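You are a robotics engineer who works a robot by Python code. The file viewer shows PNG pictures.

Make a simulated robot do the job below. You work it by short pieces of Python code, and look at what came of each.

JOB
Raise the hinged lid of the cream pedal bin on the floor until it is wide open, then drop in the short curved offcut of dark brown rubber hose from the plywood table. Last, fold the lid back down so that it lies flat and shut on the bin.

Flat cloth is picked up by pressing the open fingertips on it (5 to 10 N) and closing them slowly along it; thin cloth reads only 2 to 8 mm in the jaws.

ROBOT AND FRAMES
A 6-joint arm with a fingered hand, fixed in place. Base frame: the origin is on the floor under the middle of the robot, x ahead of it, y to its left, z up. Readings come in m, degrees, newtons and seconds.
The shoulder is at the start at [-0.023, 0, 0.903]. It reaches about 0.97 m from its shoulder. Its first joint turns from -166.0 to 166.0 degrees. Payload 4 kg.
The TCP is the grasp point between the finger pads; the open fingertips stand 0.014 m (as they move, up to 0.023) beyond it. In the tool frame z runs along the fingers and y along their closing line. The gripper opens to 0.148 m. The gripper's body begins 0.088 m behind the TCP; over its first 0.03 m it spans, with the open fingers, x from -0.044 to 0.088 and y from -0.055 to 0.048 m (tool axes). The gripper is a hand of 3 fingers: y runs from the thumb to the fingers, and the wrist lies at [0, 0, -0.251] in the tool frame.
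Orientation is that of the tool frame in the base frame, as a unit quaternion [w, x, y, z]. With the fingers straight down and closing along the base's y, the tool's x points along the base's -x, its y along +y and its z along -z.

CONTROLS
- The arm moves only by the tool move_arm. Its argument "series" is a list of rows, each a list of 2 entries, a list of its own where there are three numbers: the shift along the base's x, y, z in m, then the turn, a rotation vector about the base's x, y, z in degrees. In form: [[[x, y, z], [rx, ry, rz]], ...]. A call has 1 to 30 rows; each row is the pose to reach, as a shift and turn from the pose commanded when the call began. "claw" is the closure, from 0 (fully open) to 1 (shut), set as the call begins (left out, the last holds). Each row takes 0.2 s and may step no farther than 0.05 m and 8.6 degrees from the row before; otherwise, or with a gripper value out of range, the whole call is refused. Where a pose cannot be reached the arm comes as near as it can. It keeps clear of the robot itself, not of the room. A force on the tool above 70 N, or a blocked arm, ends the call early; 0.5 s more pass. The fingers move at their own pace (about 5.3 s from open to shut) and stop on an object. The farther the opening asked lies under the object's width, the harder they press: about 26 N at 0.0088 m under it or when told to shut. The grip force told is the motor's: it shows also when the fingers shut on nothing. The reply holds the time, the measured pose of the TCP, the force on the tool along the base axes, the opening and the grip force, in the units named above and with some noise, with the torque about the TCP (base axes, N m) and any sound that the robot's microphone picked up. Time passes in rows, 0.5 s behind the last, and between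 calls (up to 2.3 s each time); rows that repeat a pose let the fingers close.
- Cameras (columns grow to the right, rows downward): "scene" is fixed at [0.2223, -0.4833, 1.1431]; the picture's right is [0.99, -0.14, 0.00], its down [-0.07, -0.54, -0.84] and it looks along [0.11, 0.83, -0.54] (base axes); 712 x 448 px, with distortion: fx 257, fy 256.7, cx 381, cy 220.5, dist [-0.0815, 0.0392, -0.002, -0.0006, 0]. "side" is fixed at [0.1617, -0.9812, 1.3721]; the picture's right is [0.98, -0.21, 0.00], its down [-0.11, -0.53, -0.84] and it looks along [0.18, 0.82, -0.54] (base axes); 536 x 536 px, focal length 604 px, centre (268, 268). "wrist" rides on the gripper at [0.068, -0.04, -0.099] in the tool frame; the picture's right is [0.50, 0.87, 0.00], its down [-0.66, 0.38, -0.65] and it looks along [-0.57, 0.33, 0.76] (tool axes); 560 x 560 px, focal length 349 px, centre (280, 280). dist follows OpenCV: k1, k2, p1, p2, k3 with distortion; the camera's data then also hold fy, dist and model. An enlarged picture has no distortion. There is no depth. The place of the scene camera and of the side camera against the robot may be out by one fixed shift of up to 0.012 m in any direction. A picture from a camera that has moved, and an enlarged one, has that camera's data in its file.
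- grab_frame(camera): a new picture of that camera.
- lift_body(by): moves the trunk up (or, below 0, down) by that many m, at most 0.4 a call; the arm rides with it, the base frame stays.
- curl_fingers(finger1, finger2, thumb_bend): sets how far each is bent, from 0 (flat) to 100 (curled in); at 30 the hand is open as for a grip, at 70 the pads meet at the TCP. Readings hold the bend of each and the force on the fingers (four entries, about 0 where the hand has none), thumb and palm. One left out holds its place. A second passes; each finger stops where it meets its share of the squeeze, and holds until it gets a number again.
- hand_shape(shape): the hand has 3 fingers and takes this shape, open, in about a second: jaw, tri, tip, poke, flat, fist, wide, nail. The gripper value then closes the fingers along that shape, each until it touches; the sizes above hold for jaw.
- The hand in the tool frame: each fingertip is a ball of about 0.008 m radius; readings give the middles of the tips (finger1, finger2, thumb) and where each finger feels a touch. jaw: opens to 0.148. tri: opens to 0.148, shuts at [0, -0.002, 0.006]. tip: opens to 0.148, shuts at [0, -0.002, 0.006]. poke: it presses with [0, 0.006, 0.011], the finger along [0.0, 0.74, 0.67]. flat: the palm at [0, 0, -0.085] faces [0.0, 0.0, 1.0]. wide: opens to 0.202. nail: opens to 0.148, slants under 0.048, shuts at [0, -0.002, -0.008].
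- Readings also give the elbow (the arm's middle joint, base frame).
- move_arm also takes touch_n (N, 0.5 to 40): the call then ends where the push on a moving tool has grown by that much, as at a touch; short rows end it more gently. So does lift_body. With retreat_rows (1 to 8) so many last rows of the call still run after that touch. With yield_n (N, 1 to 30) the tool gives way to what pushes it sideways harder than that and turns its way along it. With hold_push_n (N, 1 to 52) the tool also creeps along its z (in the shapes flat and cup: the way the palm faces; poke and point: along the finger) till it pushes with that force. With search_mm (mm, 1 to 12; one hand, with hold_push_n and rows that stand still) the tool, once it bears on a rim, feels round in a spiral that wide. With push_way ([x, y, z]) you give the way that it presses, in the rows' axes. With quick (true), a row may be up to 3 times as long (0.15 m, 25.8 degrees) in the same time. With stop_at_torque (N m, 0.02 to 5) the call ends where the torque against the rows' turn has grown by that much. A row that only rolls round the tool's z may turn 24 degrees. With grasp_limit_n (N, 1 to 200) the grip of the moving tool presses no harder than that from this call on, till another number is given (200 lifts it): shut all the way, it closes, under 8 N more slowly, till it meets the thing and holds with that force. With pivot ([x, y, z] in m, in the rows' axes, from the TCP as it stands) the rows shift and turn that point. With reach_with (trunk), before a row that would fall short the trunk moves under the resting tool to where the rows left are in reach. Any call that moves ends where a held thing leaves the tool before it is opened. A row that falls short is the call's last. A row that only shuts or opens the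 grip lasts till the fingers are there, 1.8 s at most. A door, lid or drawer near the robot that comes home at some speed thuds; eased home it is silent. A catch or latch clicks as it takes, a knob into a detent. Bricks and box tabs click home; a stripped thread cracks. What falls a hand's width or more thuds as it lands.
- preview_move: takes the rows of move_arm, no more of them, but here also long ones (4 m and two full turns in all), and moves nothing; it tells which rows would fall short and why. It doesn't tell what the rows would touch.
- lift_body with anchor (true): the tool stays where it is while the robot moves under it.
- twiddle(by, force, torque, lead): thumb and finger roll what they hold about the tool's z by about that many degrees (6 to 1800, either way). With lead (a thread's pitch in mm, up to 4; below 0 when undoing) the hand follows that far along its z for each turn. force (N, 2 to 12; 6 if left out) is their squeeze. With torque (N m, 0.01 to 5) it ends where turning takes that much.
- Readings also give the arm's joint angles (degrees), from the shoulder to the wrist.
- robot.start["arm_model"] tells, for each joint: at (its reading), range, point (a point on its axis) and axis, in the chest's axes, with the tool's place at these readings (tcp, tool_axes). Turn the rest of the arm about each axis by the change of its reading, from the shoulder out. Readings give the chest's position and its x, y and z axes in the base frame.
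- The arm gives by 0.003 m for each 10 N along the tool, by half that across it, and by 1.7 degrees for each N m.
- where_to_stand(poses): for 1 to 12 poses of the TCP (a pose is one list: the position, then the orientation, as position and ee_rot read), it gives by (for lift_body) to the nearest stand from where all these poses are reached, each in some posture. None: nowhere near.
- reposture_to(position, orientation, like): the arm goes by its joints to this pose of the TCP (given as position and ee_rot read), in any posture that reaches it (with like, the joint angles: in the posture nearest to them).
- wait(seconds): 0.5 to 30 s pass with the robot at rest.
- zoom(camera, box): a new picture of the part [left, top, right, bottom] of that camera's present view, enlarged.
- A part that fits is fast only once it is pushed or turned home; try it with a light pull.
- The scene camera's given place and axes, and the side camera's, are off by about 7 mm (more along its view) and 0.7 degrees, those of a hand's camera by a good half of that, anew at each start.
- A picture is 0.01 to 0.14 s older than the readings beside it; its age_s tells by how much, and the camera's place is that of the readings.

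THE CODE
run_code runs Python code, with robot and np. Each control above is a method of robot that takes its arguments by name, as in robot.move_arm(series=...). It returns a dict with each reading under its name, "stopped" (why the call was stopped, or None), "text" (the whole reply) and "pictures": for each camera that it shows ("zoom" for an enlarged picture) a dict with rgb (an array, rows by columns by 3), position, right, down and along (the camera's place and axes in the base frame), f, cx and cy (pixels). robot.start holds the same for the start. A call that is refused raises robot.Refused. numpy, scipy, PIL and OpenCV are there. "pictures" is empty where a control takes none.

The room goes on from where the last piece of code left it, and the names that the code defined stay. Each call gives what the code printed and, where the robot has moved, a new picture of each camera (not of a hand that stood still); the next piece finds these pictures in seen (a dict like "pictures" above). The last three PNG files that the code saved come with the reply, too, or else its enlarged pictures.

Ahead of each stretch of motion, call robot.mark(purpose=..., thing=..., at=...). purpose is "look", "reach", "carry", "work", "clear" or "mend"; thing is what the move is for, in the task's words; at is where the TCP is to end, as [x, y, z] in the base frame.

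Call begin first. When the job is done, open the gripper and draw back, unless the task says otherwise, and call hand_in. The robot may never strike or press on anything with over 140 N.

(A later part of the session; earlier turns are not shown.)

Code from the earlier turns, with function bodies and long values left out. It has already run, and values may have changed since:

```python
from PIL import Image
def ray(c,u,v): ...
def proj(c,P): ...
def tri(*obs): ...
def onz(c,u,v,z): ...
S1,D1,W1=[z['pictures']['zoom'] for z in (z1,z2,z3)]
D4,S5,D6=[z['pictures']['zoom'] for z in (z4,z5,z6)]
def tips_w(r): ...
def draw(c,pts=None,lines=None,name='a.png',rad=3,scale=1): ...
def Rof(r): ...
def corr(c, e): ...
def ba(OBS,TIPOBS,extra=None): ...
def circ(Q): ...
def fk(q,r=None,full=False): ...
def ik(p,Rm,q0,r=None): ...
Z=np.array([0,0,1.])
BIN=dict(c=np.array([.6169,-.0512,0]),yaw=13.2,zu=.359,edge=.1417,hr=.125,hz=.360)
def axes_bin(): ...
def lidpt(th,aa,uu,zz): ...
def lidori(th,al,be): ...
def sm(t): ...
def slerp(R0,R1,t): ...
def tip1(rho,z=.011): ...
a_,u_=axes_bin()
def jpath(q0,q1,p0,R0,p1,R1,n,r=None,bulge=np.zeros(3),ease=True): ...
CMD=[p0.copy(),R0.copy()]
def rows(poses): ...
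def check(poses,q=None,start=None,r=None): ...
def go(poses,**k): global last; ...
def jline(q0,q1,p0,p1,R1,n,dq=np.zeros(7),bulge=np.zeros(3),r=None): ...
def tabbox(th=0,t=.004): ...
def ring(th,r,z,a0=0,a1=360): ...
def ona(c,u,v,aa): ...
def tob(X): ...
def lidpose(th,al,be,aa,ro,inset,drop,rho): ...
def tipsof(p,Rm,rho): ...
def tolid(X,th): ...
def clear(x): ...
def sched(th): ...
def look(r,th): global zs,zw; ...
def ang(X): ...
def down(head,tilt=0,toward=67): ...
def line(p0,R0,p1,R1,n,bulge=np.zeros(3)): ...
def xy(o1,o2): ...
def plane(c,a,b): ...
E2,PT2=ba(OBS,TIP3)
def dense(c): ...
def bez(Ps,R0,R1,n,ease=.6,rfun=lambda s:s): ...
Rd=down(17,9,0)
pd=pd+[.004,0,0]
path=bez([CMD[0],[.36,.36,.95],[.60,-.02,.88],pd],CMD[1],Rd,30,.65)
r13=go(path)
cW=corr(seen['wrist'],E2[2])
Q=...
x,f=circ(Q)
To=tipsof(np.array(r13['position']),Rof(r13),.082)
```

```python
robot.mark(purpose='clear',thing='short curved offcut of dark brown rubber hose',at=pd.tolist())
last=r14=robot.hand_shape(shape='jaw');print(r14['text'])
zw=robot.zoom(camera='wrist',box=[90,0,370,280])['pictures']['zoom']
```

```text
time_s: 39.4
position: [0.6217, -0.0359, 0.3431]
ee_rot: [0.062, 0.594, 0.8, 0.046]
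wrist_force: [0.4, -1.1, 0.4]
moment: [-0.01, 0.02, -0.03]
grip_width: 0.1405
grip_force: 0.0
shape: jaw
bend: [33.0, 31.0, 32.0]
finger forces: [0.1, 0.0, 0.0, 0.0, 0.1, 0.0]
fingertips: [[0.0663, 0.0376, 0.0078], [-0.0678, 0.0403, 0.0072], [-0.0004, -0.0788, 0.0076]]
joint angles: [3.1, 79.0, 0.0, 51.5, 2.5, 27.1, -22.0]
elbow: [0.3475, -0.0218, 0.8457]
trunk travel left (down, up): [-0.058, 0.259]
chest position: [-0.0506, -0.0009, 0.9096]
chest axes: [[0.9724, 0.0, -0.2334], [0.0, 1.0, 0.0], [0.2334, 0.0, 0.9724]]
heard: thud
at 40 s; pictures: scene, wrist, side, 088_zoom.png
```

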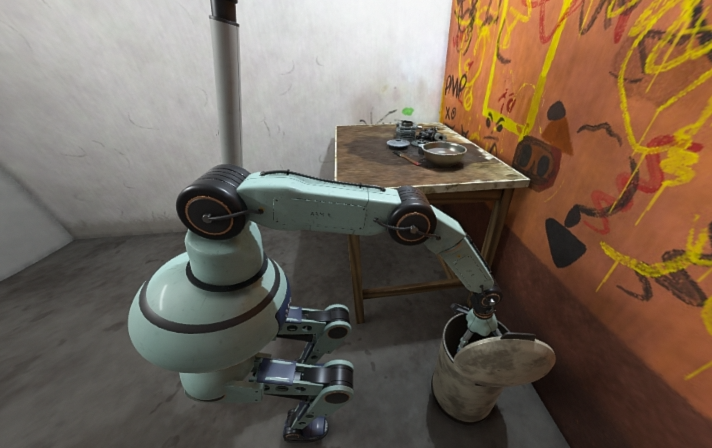

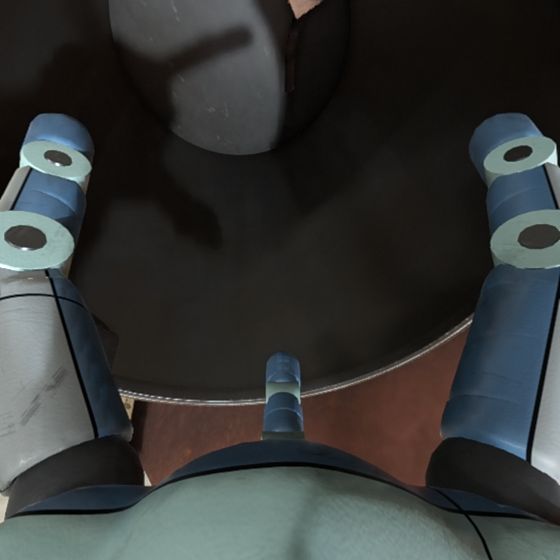

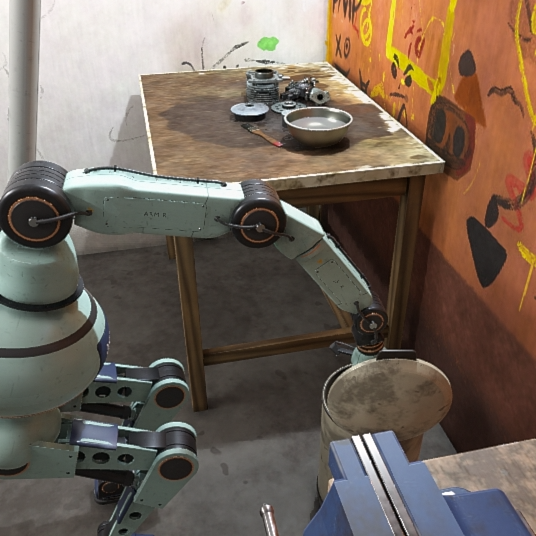

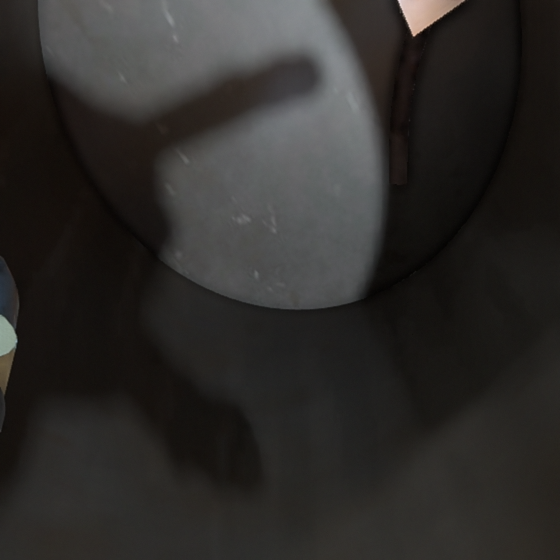

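```python
CMD[0],CMD[1]=np.array([.6212,-.036,.3435]),slerp(Rof(r13),Rof(r14),.5)
pt,Rt=lidpose(93.2,*sched(93.2),0,.0293)
pa=pt-.036*Rt[:,2]
path=bez([CMD[0],[.615,-.04,.58],[.600,-.09,.725],pa],CMD[1],Rt,19,.6)
check(path)
for i,(p,Rm) in enumerate(path):
    rho=max(.0293,.082-(i+1)*.2*.074/5.3);X=tolid(tipsof(p,Rm,rho),95.2)
    print(i,[clear(x) for x in X])
robot.mark(purpose='reach',thing='hinged lid of the cream pedal bin',at=pt.tolist())
if min(clear(x) for i,(p,Rm) in enumerate(path) for x in tolid(tipsof(p,Rm,max(.0293,.082-(i+1)*.2*.074/5.3)),95.2))>.012:
    r15=go(path,claw=.72,grasp_limit_n=200)
    look(r15,95.2)
```

```text
[ 0.621 -0.036  0.355] d 0.011 0.3 [  3.  77.  54.   3.  27. -22.] 0.0 el [ 0.35 -0.02  0.86] wr [ 0.58 -0.04  0.6 ]
[ 0.62  -0.037  0.37 ] d 0.015 0.4 [  3.  75.  57.   4.  27. -23.] 0.0 el [ 0.35 -0.02  0.88] wr [ 0.58 -0.04  0.62]
[ 0.62  -0.037  0.388] d 0.019 0.5 [  4.  72.  59.   5.  27. -24.] 0.0 el [ 0.35 -0.02  0.9 ] wr [ 0.58 -0.04  0.64]
[ 0.619 -0.038  0.41 ] d 0.021 0.6 [  4.  69.  62.   6.  28. -25.] 0.0 el [ 0.35 -0.03  0.92] wr [ 0.59 -0.04  0.66]
[ 0.618 -0.04   0.434] d 0.024 0.6 [  4.  65.  65.   7.  29. -27.] 0.0 el [ 0.35 -0.03  0.94] wr [ 0.59 -0.05  0.68]
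[ 0.617 -0.043  0.459] d 0.026 0.7 [  5.  62.  68.   8.  31. -28.] 0.0 el [ 0.35 -0.03  0.96] wr [ 0.59 -0.05  0.71]
[ 0.616 -0.046  0.487] d 0.028 0.7 [  5.  58.  70.   9.  32. -29.] 0.0 el [ 0.34 -0.03  0.98] wr [ 0.59 -0.06  0.74]
[ 0.614 -0.05   0.515] d 0.029 0.7 [  6.  55.  72.  10.  34. -30.] 0.0 el [ 0.34 -0.03  1.01] wr [ 0.59 -0.07  0.76]
[ 0.612 -0.056  0.544] d 0.029 0.8 [  7.  52.  73.  11.  37. -32.] 0.0 el [ 0.33 -0.04  1.03] wr [ 0.59 -0.07  0.79]
[ 0.61  -0.064  0.573] d 0.03 0.8 [  8.  49.  74.  11.  40. -33.] 0.0 el [ 0.32 -0.04  1.05] wr [ 0.59 -0.08  0.82]
[ 0.607 -0.074  0.6  ] d 0.029 0.8 [  9.  46.  75.  12.  43. -34.] 0.0 el [ 0.32 -0.05  1.06] wr [ 0.59 -0.1   0.85]
[ 0.604 -0.087  0.626] d 0.029 0.7 [ 11.  43.  75.  13.  46. -36.] 0.0 el [ 0.31 -0.05  1.08] wr [ 0.59 -0.11  0.87]
[ 0.6   -0.103  0.647] d 0.028 0.7 [ 13.  42.  75.  14.  49. -38.] 0.0 el [ 0.3  -0.06  1.09] wr [ 0.58 -0.13  0.9 ]
[ 0.595 -0.125  0.661] d 0.026 0.7 [ 15.  41.  74.  14.  51. -40.] 0.0 el [ 0.3  -0.07  1.09] wr [ 0.58 -0.16  0.91]
[ 0.591 -0.148  0.665] d 0.024 0.6 [ 17.  41.  73.  15.  53. -43.] 0.0 el [ 0.29 -0.08  1.09] wr [ 0.58 -0.18  0.91]
[ 0.587 -0.168  0.661] d 0.021 0.6 [ 19.  42.  71.  16.  54. -45.] 0.0 el [ 0.29 -0.09  1.08] wr [ 0.57 -0.2   0.91]
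[ 0.584 -0.185  0.654] d 0.018 0.5 [ 21.  44.  70.  17.  55. -47.] 0.0 el [ 0.3  -0.1   1.08] wr [ 0.57 -0.22  0.9 ]
[ 0.581 -0.198  0.647] d 0.015 0.4 [ 22.  45.  69.  17.  56. -48.] 0.0 el [ 0.3  -0.11  1.07] wr [ 0.57 -0.24  0.89]
[ 0.58  -0.208  0.641] d 0.011 0.3 [ 23.  47.  67.  17.  56. -49.] 0.0 el [ 0.3  -0.12  1.06] wr [ 0.57 -0.25  0.89]
0 [np.float64(0.2031), np.float64(0.0864), np.float64(0.0895)]
1 [np.float64(0.2005), np.float64(0.0869), np.float64(0.0875)]
2 [np.float64(0.1993), np.float64(0.0895), np.float64(0.0877)]
3 [np.float64(0.2003), np.float64(0.095), np.float64(0.0913)]
4 [np.float64(0.204), np.float64(0.1031), np.float64(0.0985)]
5 [np.float64(0.2108), np.float64(0.1118), np.float64(0.1076)]
6 [np.float64(0.2205), np.float64(0.1169), np.float64(0.1145)]
7 [np.float64(0.206), np.float64(0.1137), np.float64(0.1136)]
8 [np.float64(0.1891), np.float64(0.1037), np.float64(0.1045)]
9 [np.float64(0.1733), np.float64(0.0917), np.float64(0.0922)]
10 [np.float64(0.1584), np.float64(0.0813), np.float64(0.0812)]
11 [np.float64(0.1448), np.float64(0.0738), np.float64(0.0733)]
12 [np.float64(0.1299), np.float64(0.0625), np.float64(0.062)]
13 [np.float64(0.1107), np.float64(0.0513), np.float64(0.0502)]
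14 [np.float64(0.0889), np.float64(0.0396), np.float64(0.0383)]
15 [np.float64(0.0669), np.float64(0.0295), np.float64(0.0285)]
16 [np.float64(0.0471), np.float64(0.0233), np.float64(0.0228)]
17 [np.float64(0.0306), np.float64(0.0216), np.float64(0.0214)]
18 [np.float64(0.0187), np.float64(0.0235), np.float64(0.0235)]
time_s: 43.8
position: [0.5804, -0.2084, 0.6408]
ee_rot: [-0.031, 0.593, 0.801, 0.077]
wrist_force: [0.6, 0.2, -0.2]
moment: [0.0, 0.0, -0.03]
grip_width: 0.0409
grip_force: 0.0
shape: jaw
bend: [59.0, 59.0, 59.0]
finger forces: [0.1, 0.1, 0.1, 0.1, 0.0, 0.0]
fingertips: [[0.0252, 0.0141, 0.0059], [-0.0251, 0.0141, 0.0057], [0.0001, -0.0289, 0.0061]]
joint angles: [23.3, 46.8, 0.0, 66.8, 17.8, 56.6, -49.8]
elbow: [0.2979, -0.119, 1.0601]
joints allow a turn about the tool's z of: [220.0, -120.0]
trunk travel left (down, up): [-0.058, 0.259]
chest position: [-0.0506, -0.0009, 0.9097]
chest axes: [[0.9724, 0.0, -0.2334], [0.0, 1.0, 0.0], [0.2334, 0.0, 0.9724]]
err [ 0.0006 -0.0009 -0.0001] [ 0.2518 -0.3232  0.1524]
[[ 0.0003  0.1657  0.3384]
 [ 0.0256  0.1627  0.3818]
 [-0.0242  0.1621  0.3816]]
at 44 s; pictures: scene, wrist, side, a.png, b.png
```

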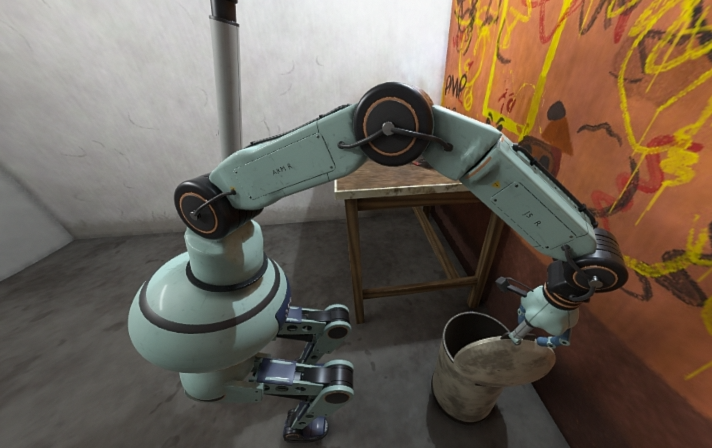

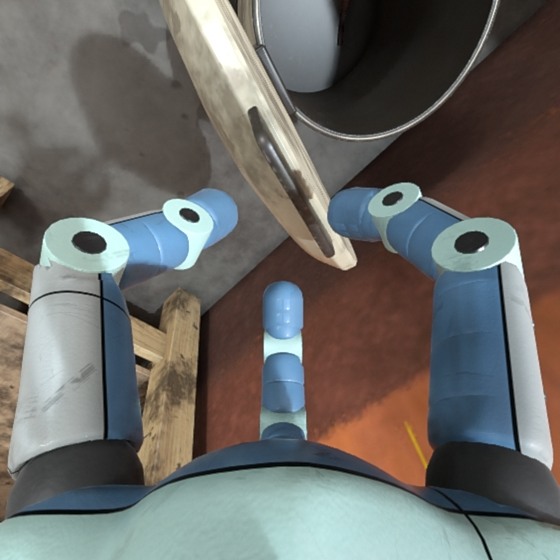

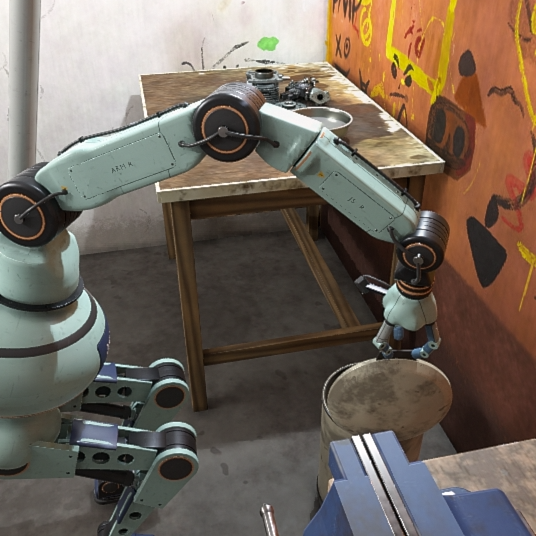

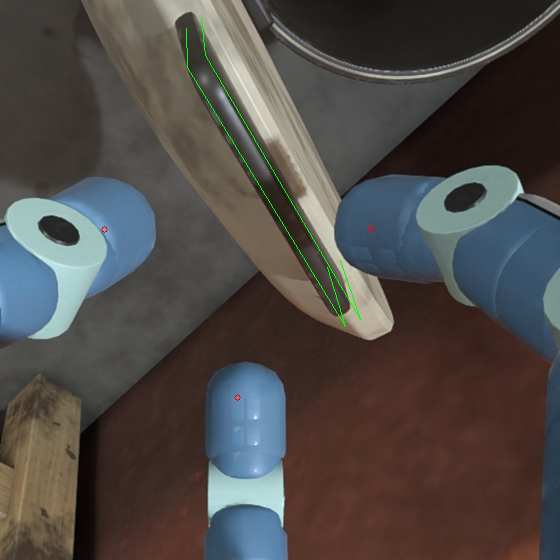

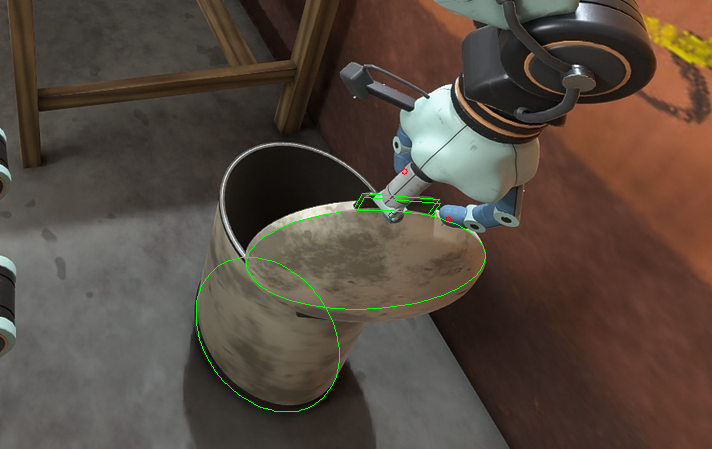

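```python
path=[(pt-d*Rt[:,2],Rt) for d in (.026,.012,.002)]
path+=[lidpose(th,*sched(th),0,.029) for th in (92,90,87.5,84,80,75.5,71,66,61,56,51,46,41,36,31,26.5,22,18,14.5,11.5,9.5,8)]
robot.mark(purpose='work',thing='hinged lid of the cream pedal bin',at=path[-1][0].tolist())
r16=go(path)
look(r16,8)
```

```text
time_s: 49.1
position: [0.636, 0.0795, 0.4066]
ee_rot: [0.419, 0.046, 0.841, -0.34]
wrist_force: [1.0, -0.1, -1.4]
moment: [-0.03, -0.02, 0.03]
grip_width: 0.0411
grip_force: 0.0
shape: jaw
bend: [59.0, 59.0, 59.0]
finger forces: [1.0, 0.0, 0.1, 0.1, 0.0, 0.0]
fingertips: [[0.0248, 0.0151, 0.0053], [-0.0247, 0.0146, 0.0059], [0.0001, -0.0289, 0.0061]]
touch: [[0.0205, 0.0101, 0.0033], -, -]
joint angles: [-22.3, 85.8, 0.0, 57.4, -104.8, 61.4, 26.6]
elbow: [0.3116, 0.1407, 0.8101]
joints allow a turn about the tool's z of: [140.0, -190.0]
trunk travel left (down, up): [-0.058, 0.259]
chest position: [-0.0505, -0.0009, 0.9097]
chest axes: [[0.9724, 0.0, -0.2335], [0.0, 1.0, 0.0], [0.2335, 0.0, 0.9724]]
err [-0.0004 -0.0021 -0.0012] [ 0.2308 -0.0249  0.0869]
[[-0.0183  0.1317  0.3427]
 [ 0.0108  0.1532  0.3765]
 [-0.0112  0.1096  0.3875]]
at 49 s; pictures: scene, wrist, side, a.png, b.png
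```

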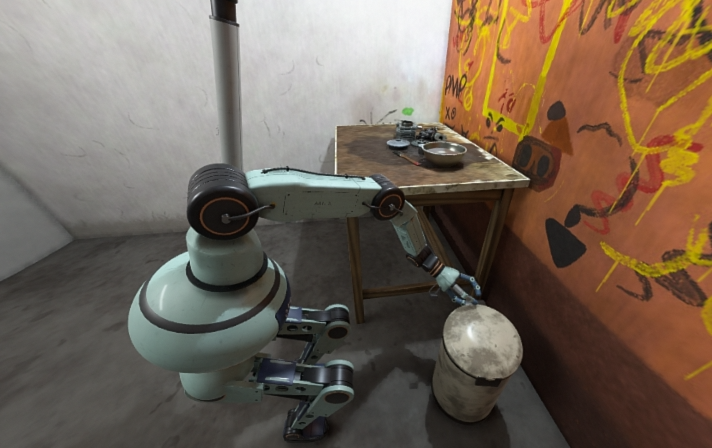

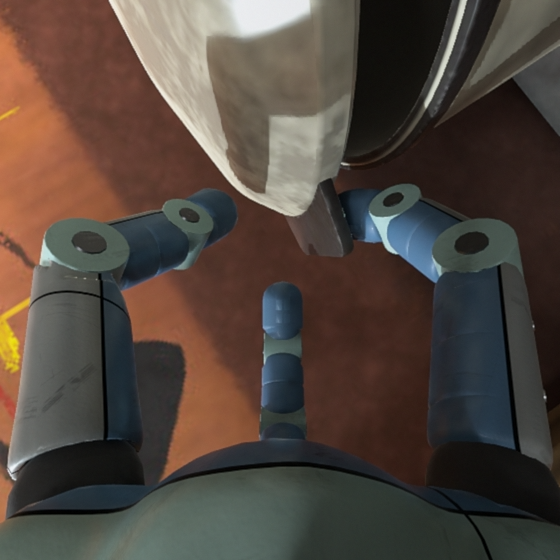

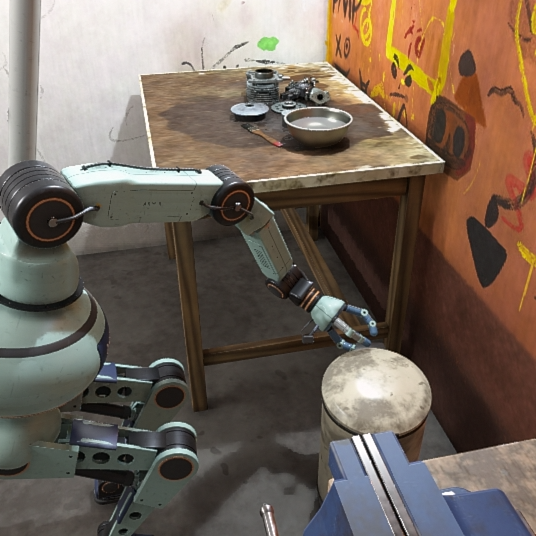

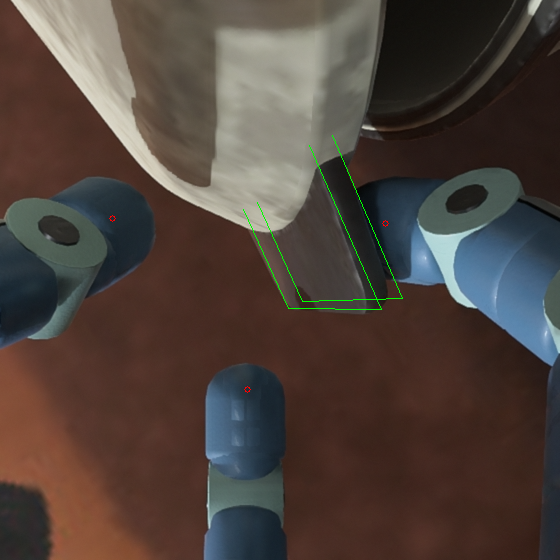

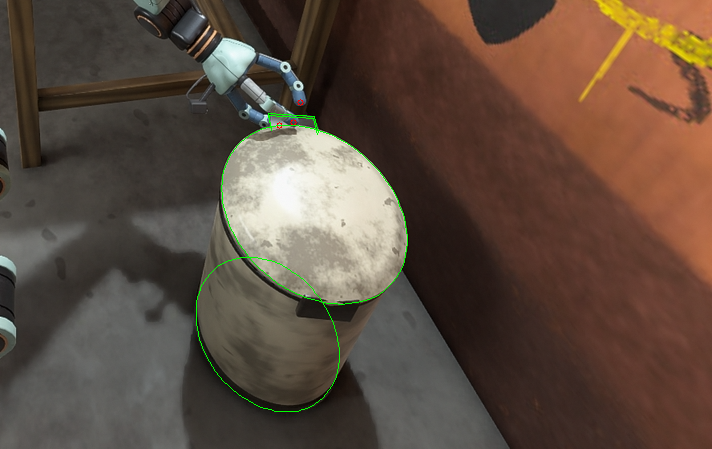

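```python
def lp(th,drop=0):
    s=list(sched(th));s[4]-=.0015;return lidpose(th,*s,drop,.029)
path=[lp(th) for th in (6.6,5,3.5,2.2,1.2,.5,0)]+[lp(0,.002),lp(0,.004)]
robot.mark(purpose='work',thing='hinged lid of the cream pedal bin',at=path[-1][0].tolist())
r17=go(path)
look(r17,0)
```

```text
time_s: 51.4
position: [0.6389, 0.091, 0.3659]
ee_rot: [0.412, -0.044, 0.83, -0.372]
wrist_force: [0.4, 0.5, 0.3]
moment: [-0.02, -0.02, 0.04]
grip_width: 0.0408
grip_force: 0.0
shape: jaw
bend: [59.0, 59.0, 59.0]
finger forces: [0.0, 0.0, 0.0, 0.0, 0.0, 0.1]
fingertips: [[0.0241, 0.0158, 0.0058], [-0.0247, 0.0146, 0.0059], [0.0001, -0.0289, 0.0061]]
joint angles: [-22.5, 95.1, 0.0, 45.8, -107.3, 61.5, 15.5]
elbow: [0.2933, 0.1407, 0.7559]
joints allow a turn about the tool's z of: [150.0, -180.0]
trunk travel left (down, up): [-0.058, 0.259]
chest position: [-0.0505, -0.0009, 0.9096]
chest axes: [[0.9724, 0.0, -0.2334], [0.0, 1.0, 0.0], [0.2334, 0.0, 0.9724]]
heard: thud
err [ 0.0018  0.0004 -0.0018] [0.2503 0.4746 0.1984]
[[-0.0181  0.1379  0.3376]
 [ 0.0088  0.1624  0.3702]
 [-0.0075  0.1166  0.3824]]
at 51 s; pictures: scene, wrist, side, a.png, b.png
```

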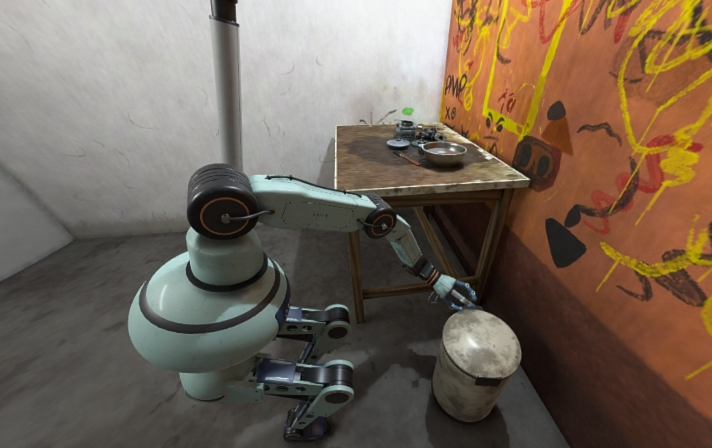

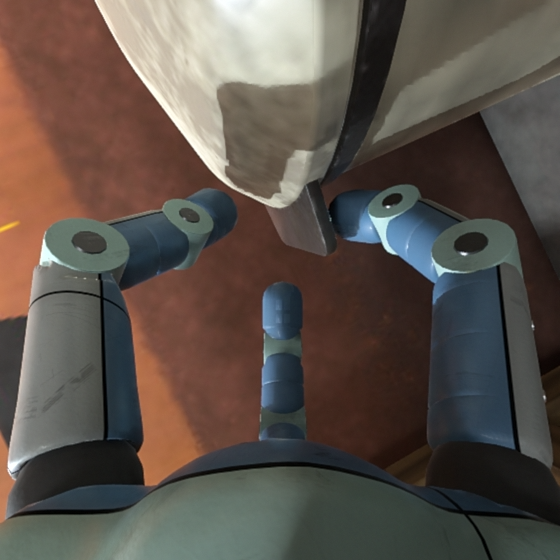

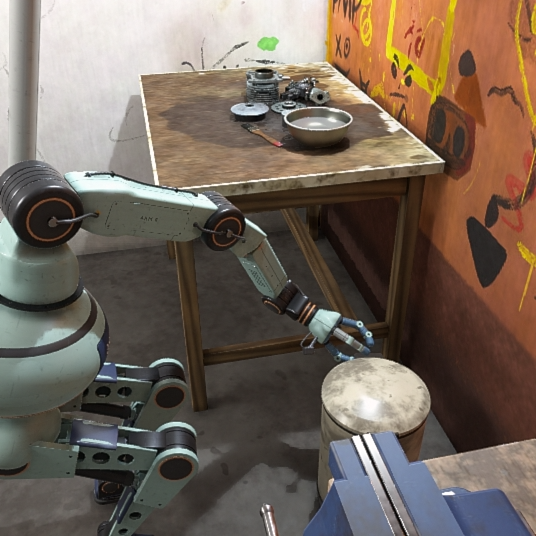

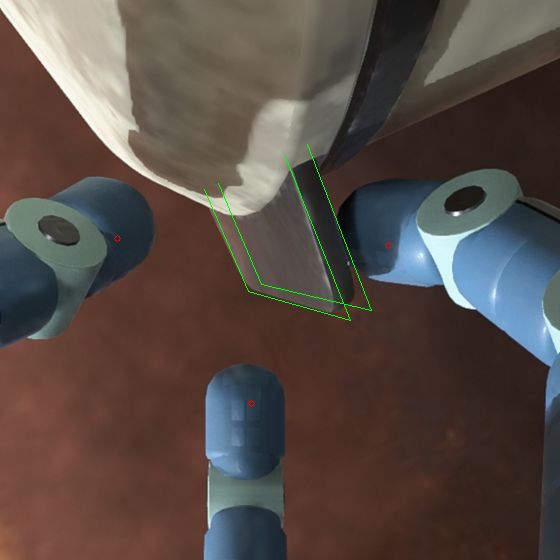

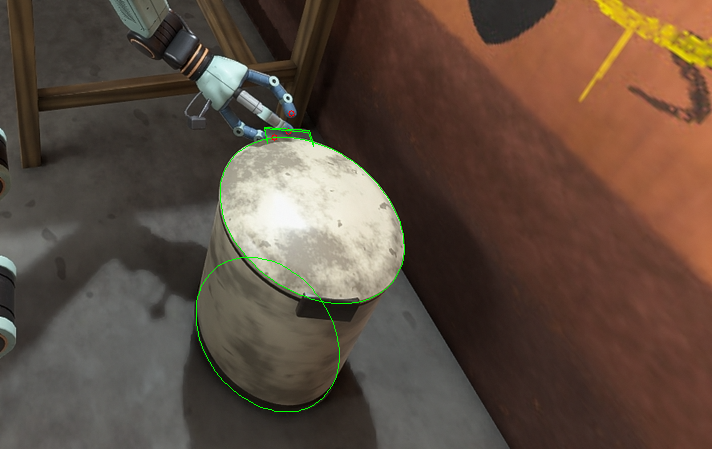

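```python
out=[lidpose(0,22,26,-.028,-15,.007,.004,.029),lidpose(0,22,26,-.043,-15,.006,.004,.029),lidpose(0,22,26,-.062,-15,.005,.002,.029)]
pe=np.array([.50,.04,.62]);Re=slerp(out[-1][1],down(17),.4)
tail=bez([out[-1][0],out[-1][0]-.06*a_+.012*Z,[.51,.08,.50],pe],out[-1][1],Re,11,.3)
path=out+tail
check(path)
for i,(p,Rm) in enumerate(path[:8]):
    X=tob(tipsof(p,Rm,min(.082,.029+(i+2)*.2*.074/5.3)));print([clear(x) for x in X],np.hypot(*X[0,:2]).round(3))
robot.mark(purpose='clear',thing='hinged lid of the cream pedal bin',at=pe.tolist())
r18=go(path,claw=0.0)
zf=robot.zoom(camera='scene',box=[410,290,550,430])['pictures']['zoom']
zg=robot.zoom(camera='side',box=[300,330,450,480])['pictures']['zoom']
zh=robot.zoom(camera='scene',box=[325,110,485,200])['pictures']['zoom']
Image.fromarray(np.vstack([S1['rgb'],zf['rgb']])).save('a.png');Image.fromarray(np.hstack([D1['rgb'],zg['rgb']])).save('b.png');Image.fromarray(np.vstack([S5['rgb'],zh['rgb']])).save('c.png')
```

```text
[0.629 0.093 0.368] d 0.008 0.0 [ -23.   94.   48. -108.   63.   18.] 0.0 el [0.29 0.15 0.76] wr [0.45 0.24 0.46]
[0.615 0.097 0.368] d 0.015 0.0 [ -24.   93.   52. -108.   64.   20.] 0.0 el [0.29 0.15 0.77] wr [0.43 0.24 0.46]
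[0.597 0.103 0.37 ] d 0.019 0.0 [ -25.   92.   57. -109.   66.   24.] 0.0 el [0.3  0.16 0.78] wr [0.42 0.25 0.46]
[0.578 0.105 0.378] d 0.02 2.8 [ -27.   88.   63. -107.   66.   28.] 0.0 el [0.3  0.17 0.8 ] wr [0.4  0.25 0.48]
[0.561 0.105 0.394] d 0.024 3.3 [ -27.   84.   71. -105.   66.   32.] 0.0 el [0.3  0.17 0.83] wr [0.39 0.26 0.5 ]
[0.546 0.101 0.416] d 0.027 3.7 [ -28.   78.   78. -103.   65.   36.] 0.0 el [0.31 0.17 0.86] wr [0.39 0.25 0.53]
[0.535 0.095 0.442] d 0.029 4.0 [ -28.   73.   85. -101.   63.   39.] 0.0 el [0.31 0.17 0.9 ] wr [0.38 0.25 0.57]
[0.526 0.087 0.469] d 0.03 4.1 [-28.  67.  91. -99.  61.  41.] 0.0 el [0.31 0.17 0.94] wr [0.38 0.24 0.6 ]
[0.518 0.079 0.497] d 0.03 4.2 [-27.  61.  96. -97.  59.  42.] 0.0 el [0.31 0.16 0.97] wr [0.39 0.23 0.64]
[0.512 0.071 0.526] d 0.03 4.1 [-27.  56. 101. -94.  56.  42.] 0.0 el [0.31 0.15 1.01] wr [0.39 0.22 0.68]
[0.508 0.062 0.553] d 0.029 4.0 [-26.  50. 104. -92.  54.  41.] 0.0 el [0.3  0.13 1.04] wr [0.39 0.21 0.72]
[0.504 0.054 0.578] d 0.027 3.7 [-25.  45. 107. -88.  51.  39.] 0.0 el [0.29 0.12 1.07] wr [0.4  0.2  0.75]
[0.502 0.046 0.601] d 0.024 3.3 [-24.  41. 109. -85.  49.  37.] 0.0 el [0.28 0.11 1.09] wr [0.4  0.19 0.78]
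[0.5  0.04 0.62] d 0.021 2.8 [-23.  37. 110. -81.  48.  34.] 0.0 el [0.27 0.1  1.11] wr [0.41 0.18 0.8 ]
[np.float64(0.0092), np.float64(0.0214), np.float64(0.0074)] 0.139
[np.float64(0.0144), np.float64(0.0245), np.float64(0.0103)] 0.144
[np.float64(0.0251), np.float64(0.0288), np.float64(0.0168)] 0.153
[np.float64(0.0322), np.float64(0.0353), np.float64(0.0272)] 0.163
[np.float64(0.0393), np.float64(0.0509), np.float64(0.0437)] 0.172
[np.float64(0.0479), np.float64(0.0728), np.float64(0.0647)] 0.179
[np.float64(0.0621), np.float64(0.0949), np.float64(0.0888)] 0.184
[np.float64(0.0801), np.float64(0.1152), np.float64(0.1148)] 0.187
time_s: 54.6
position: [0.4998, 0.0392, 0.6187]
ee_rot: [0.271, 0.235, 0.901, -0.242]
wrist_force: [-0.3, -0.5, 0.9]
moment: [-0.01, 0.0, 0.01]
grip_width: 0.1477
grip_force: 0.1
shape: jaw
bend: [30.0, 30.0, 30.0]
finger forces: [0.0, 0.0, 0.0, 0.1, 0.0, 0.0]
fingertips: [[0.0708, 0.0415, 0.0062], [-0.0712, 0.0407, 0.0057], [-0.0001, -0.0826, 0.0063]]
joint angles: [-22.4, 37.3, 0.0, 109.8, -81.7, 47.2, 33.8]
elbow: [0.2749, 0.0993, 1.1154]
joints allow a turn about the tool's z of: [140.0, -200.0]
trunk travel left (down, up): [-0.058, 0.259]
chest position: [-0.0506, -0.0008, 0.9096]
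chest axes: [[0.9724, 0.0, -0.2334], [0.0, 1.0, -0.0001], [0.2334, 0.0001, 0.9724]]
err [-0.0002 -0.0008 -0.0013] [0.2177 0.048  0.4677]
at 55 s; pictures: scene, wrist, side, a.png, b.png, c.png
```

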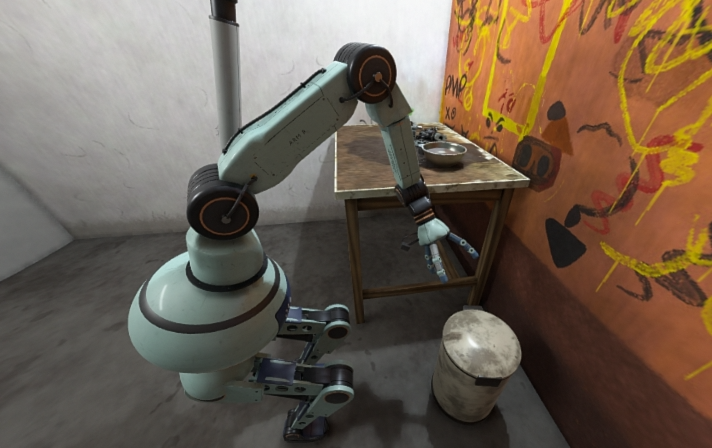

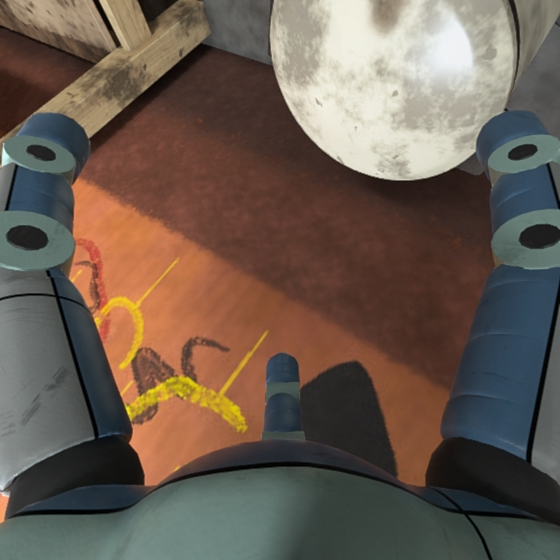

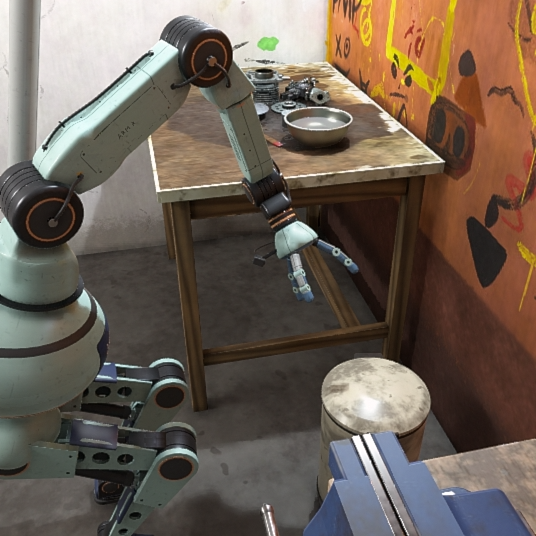

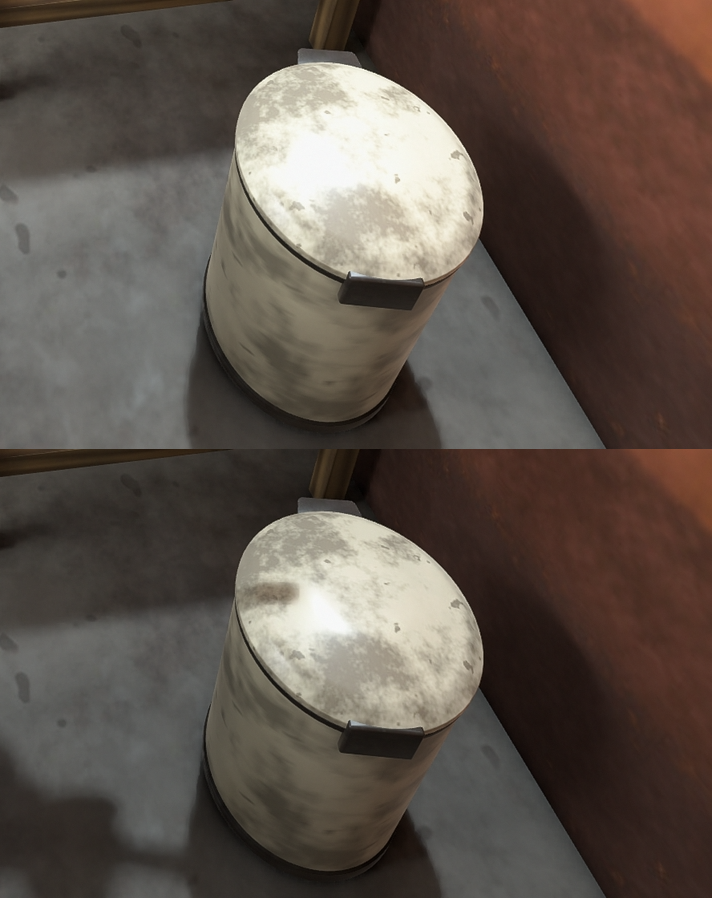

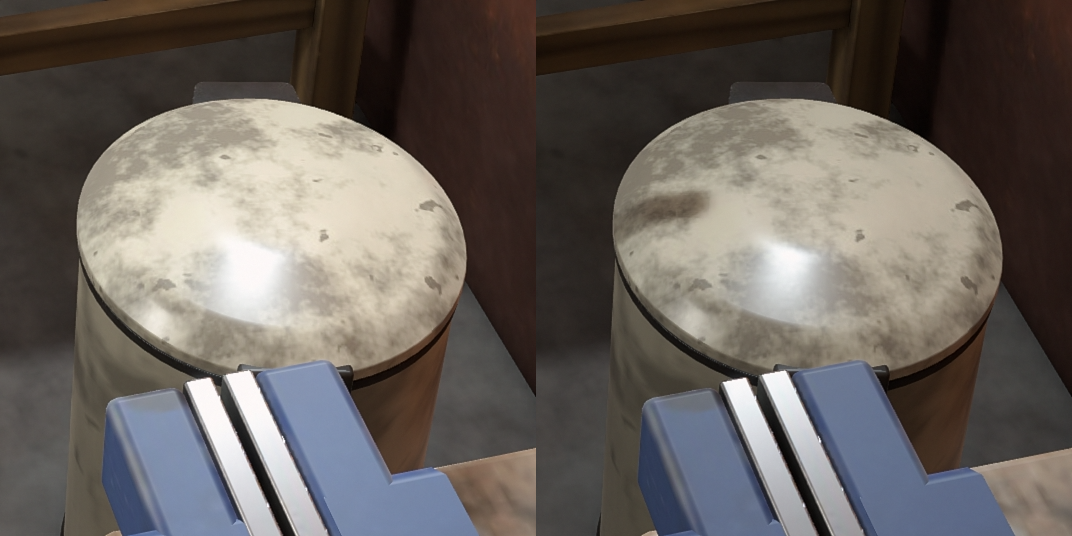

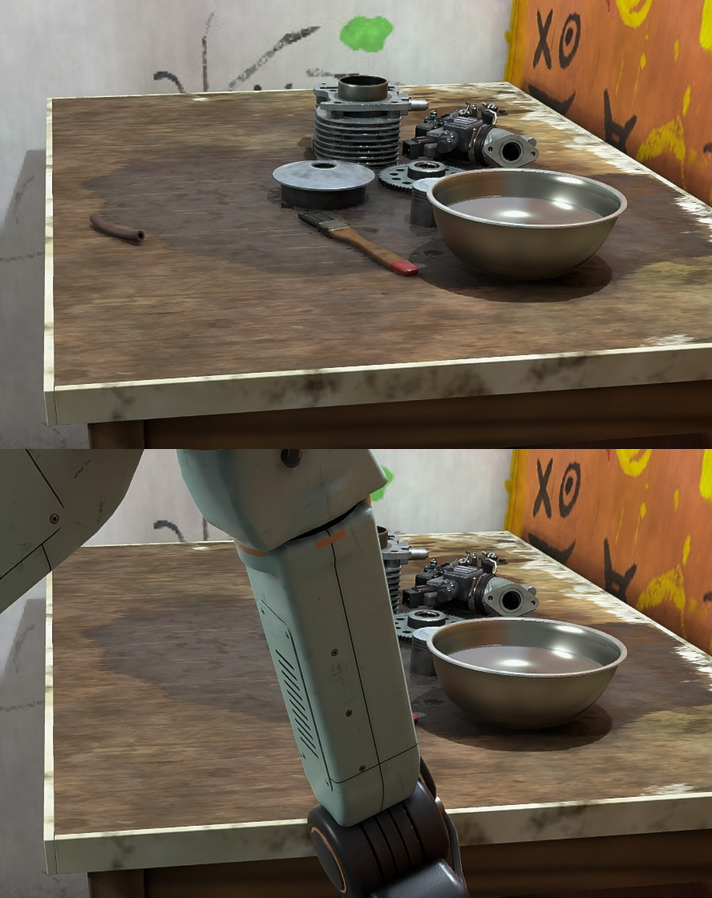

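Request:
hand_in()

```text
Handed in.
```

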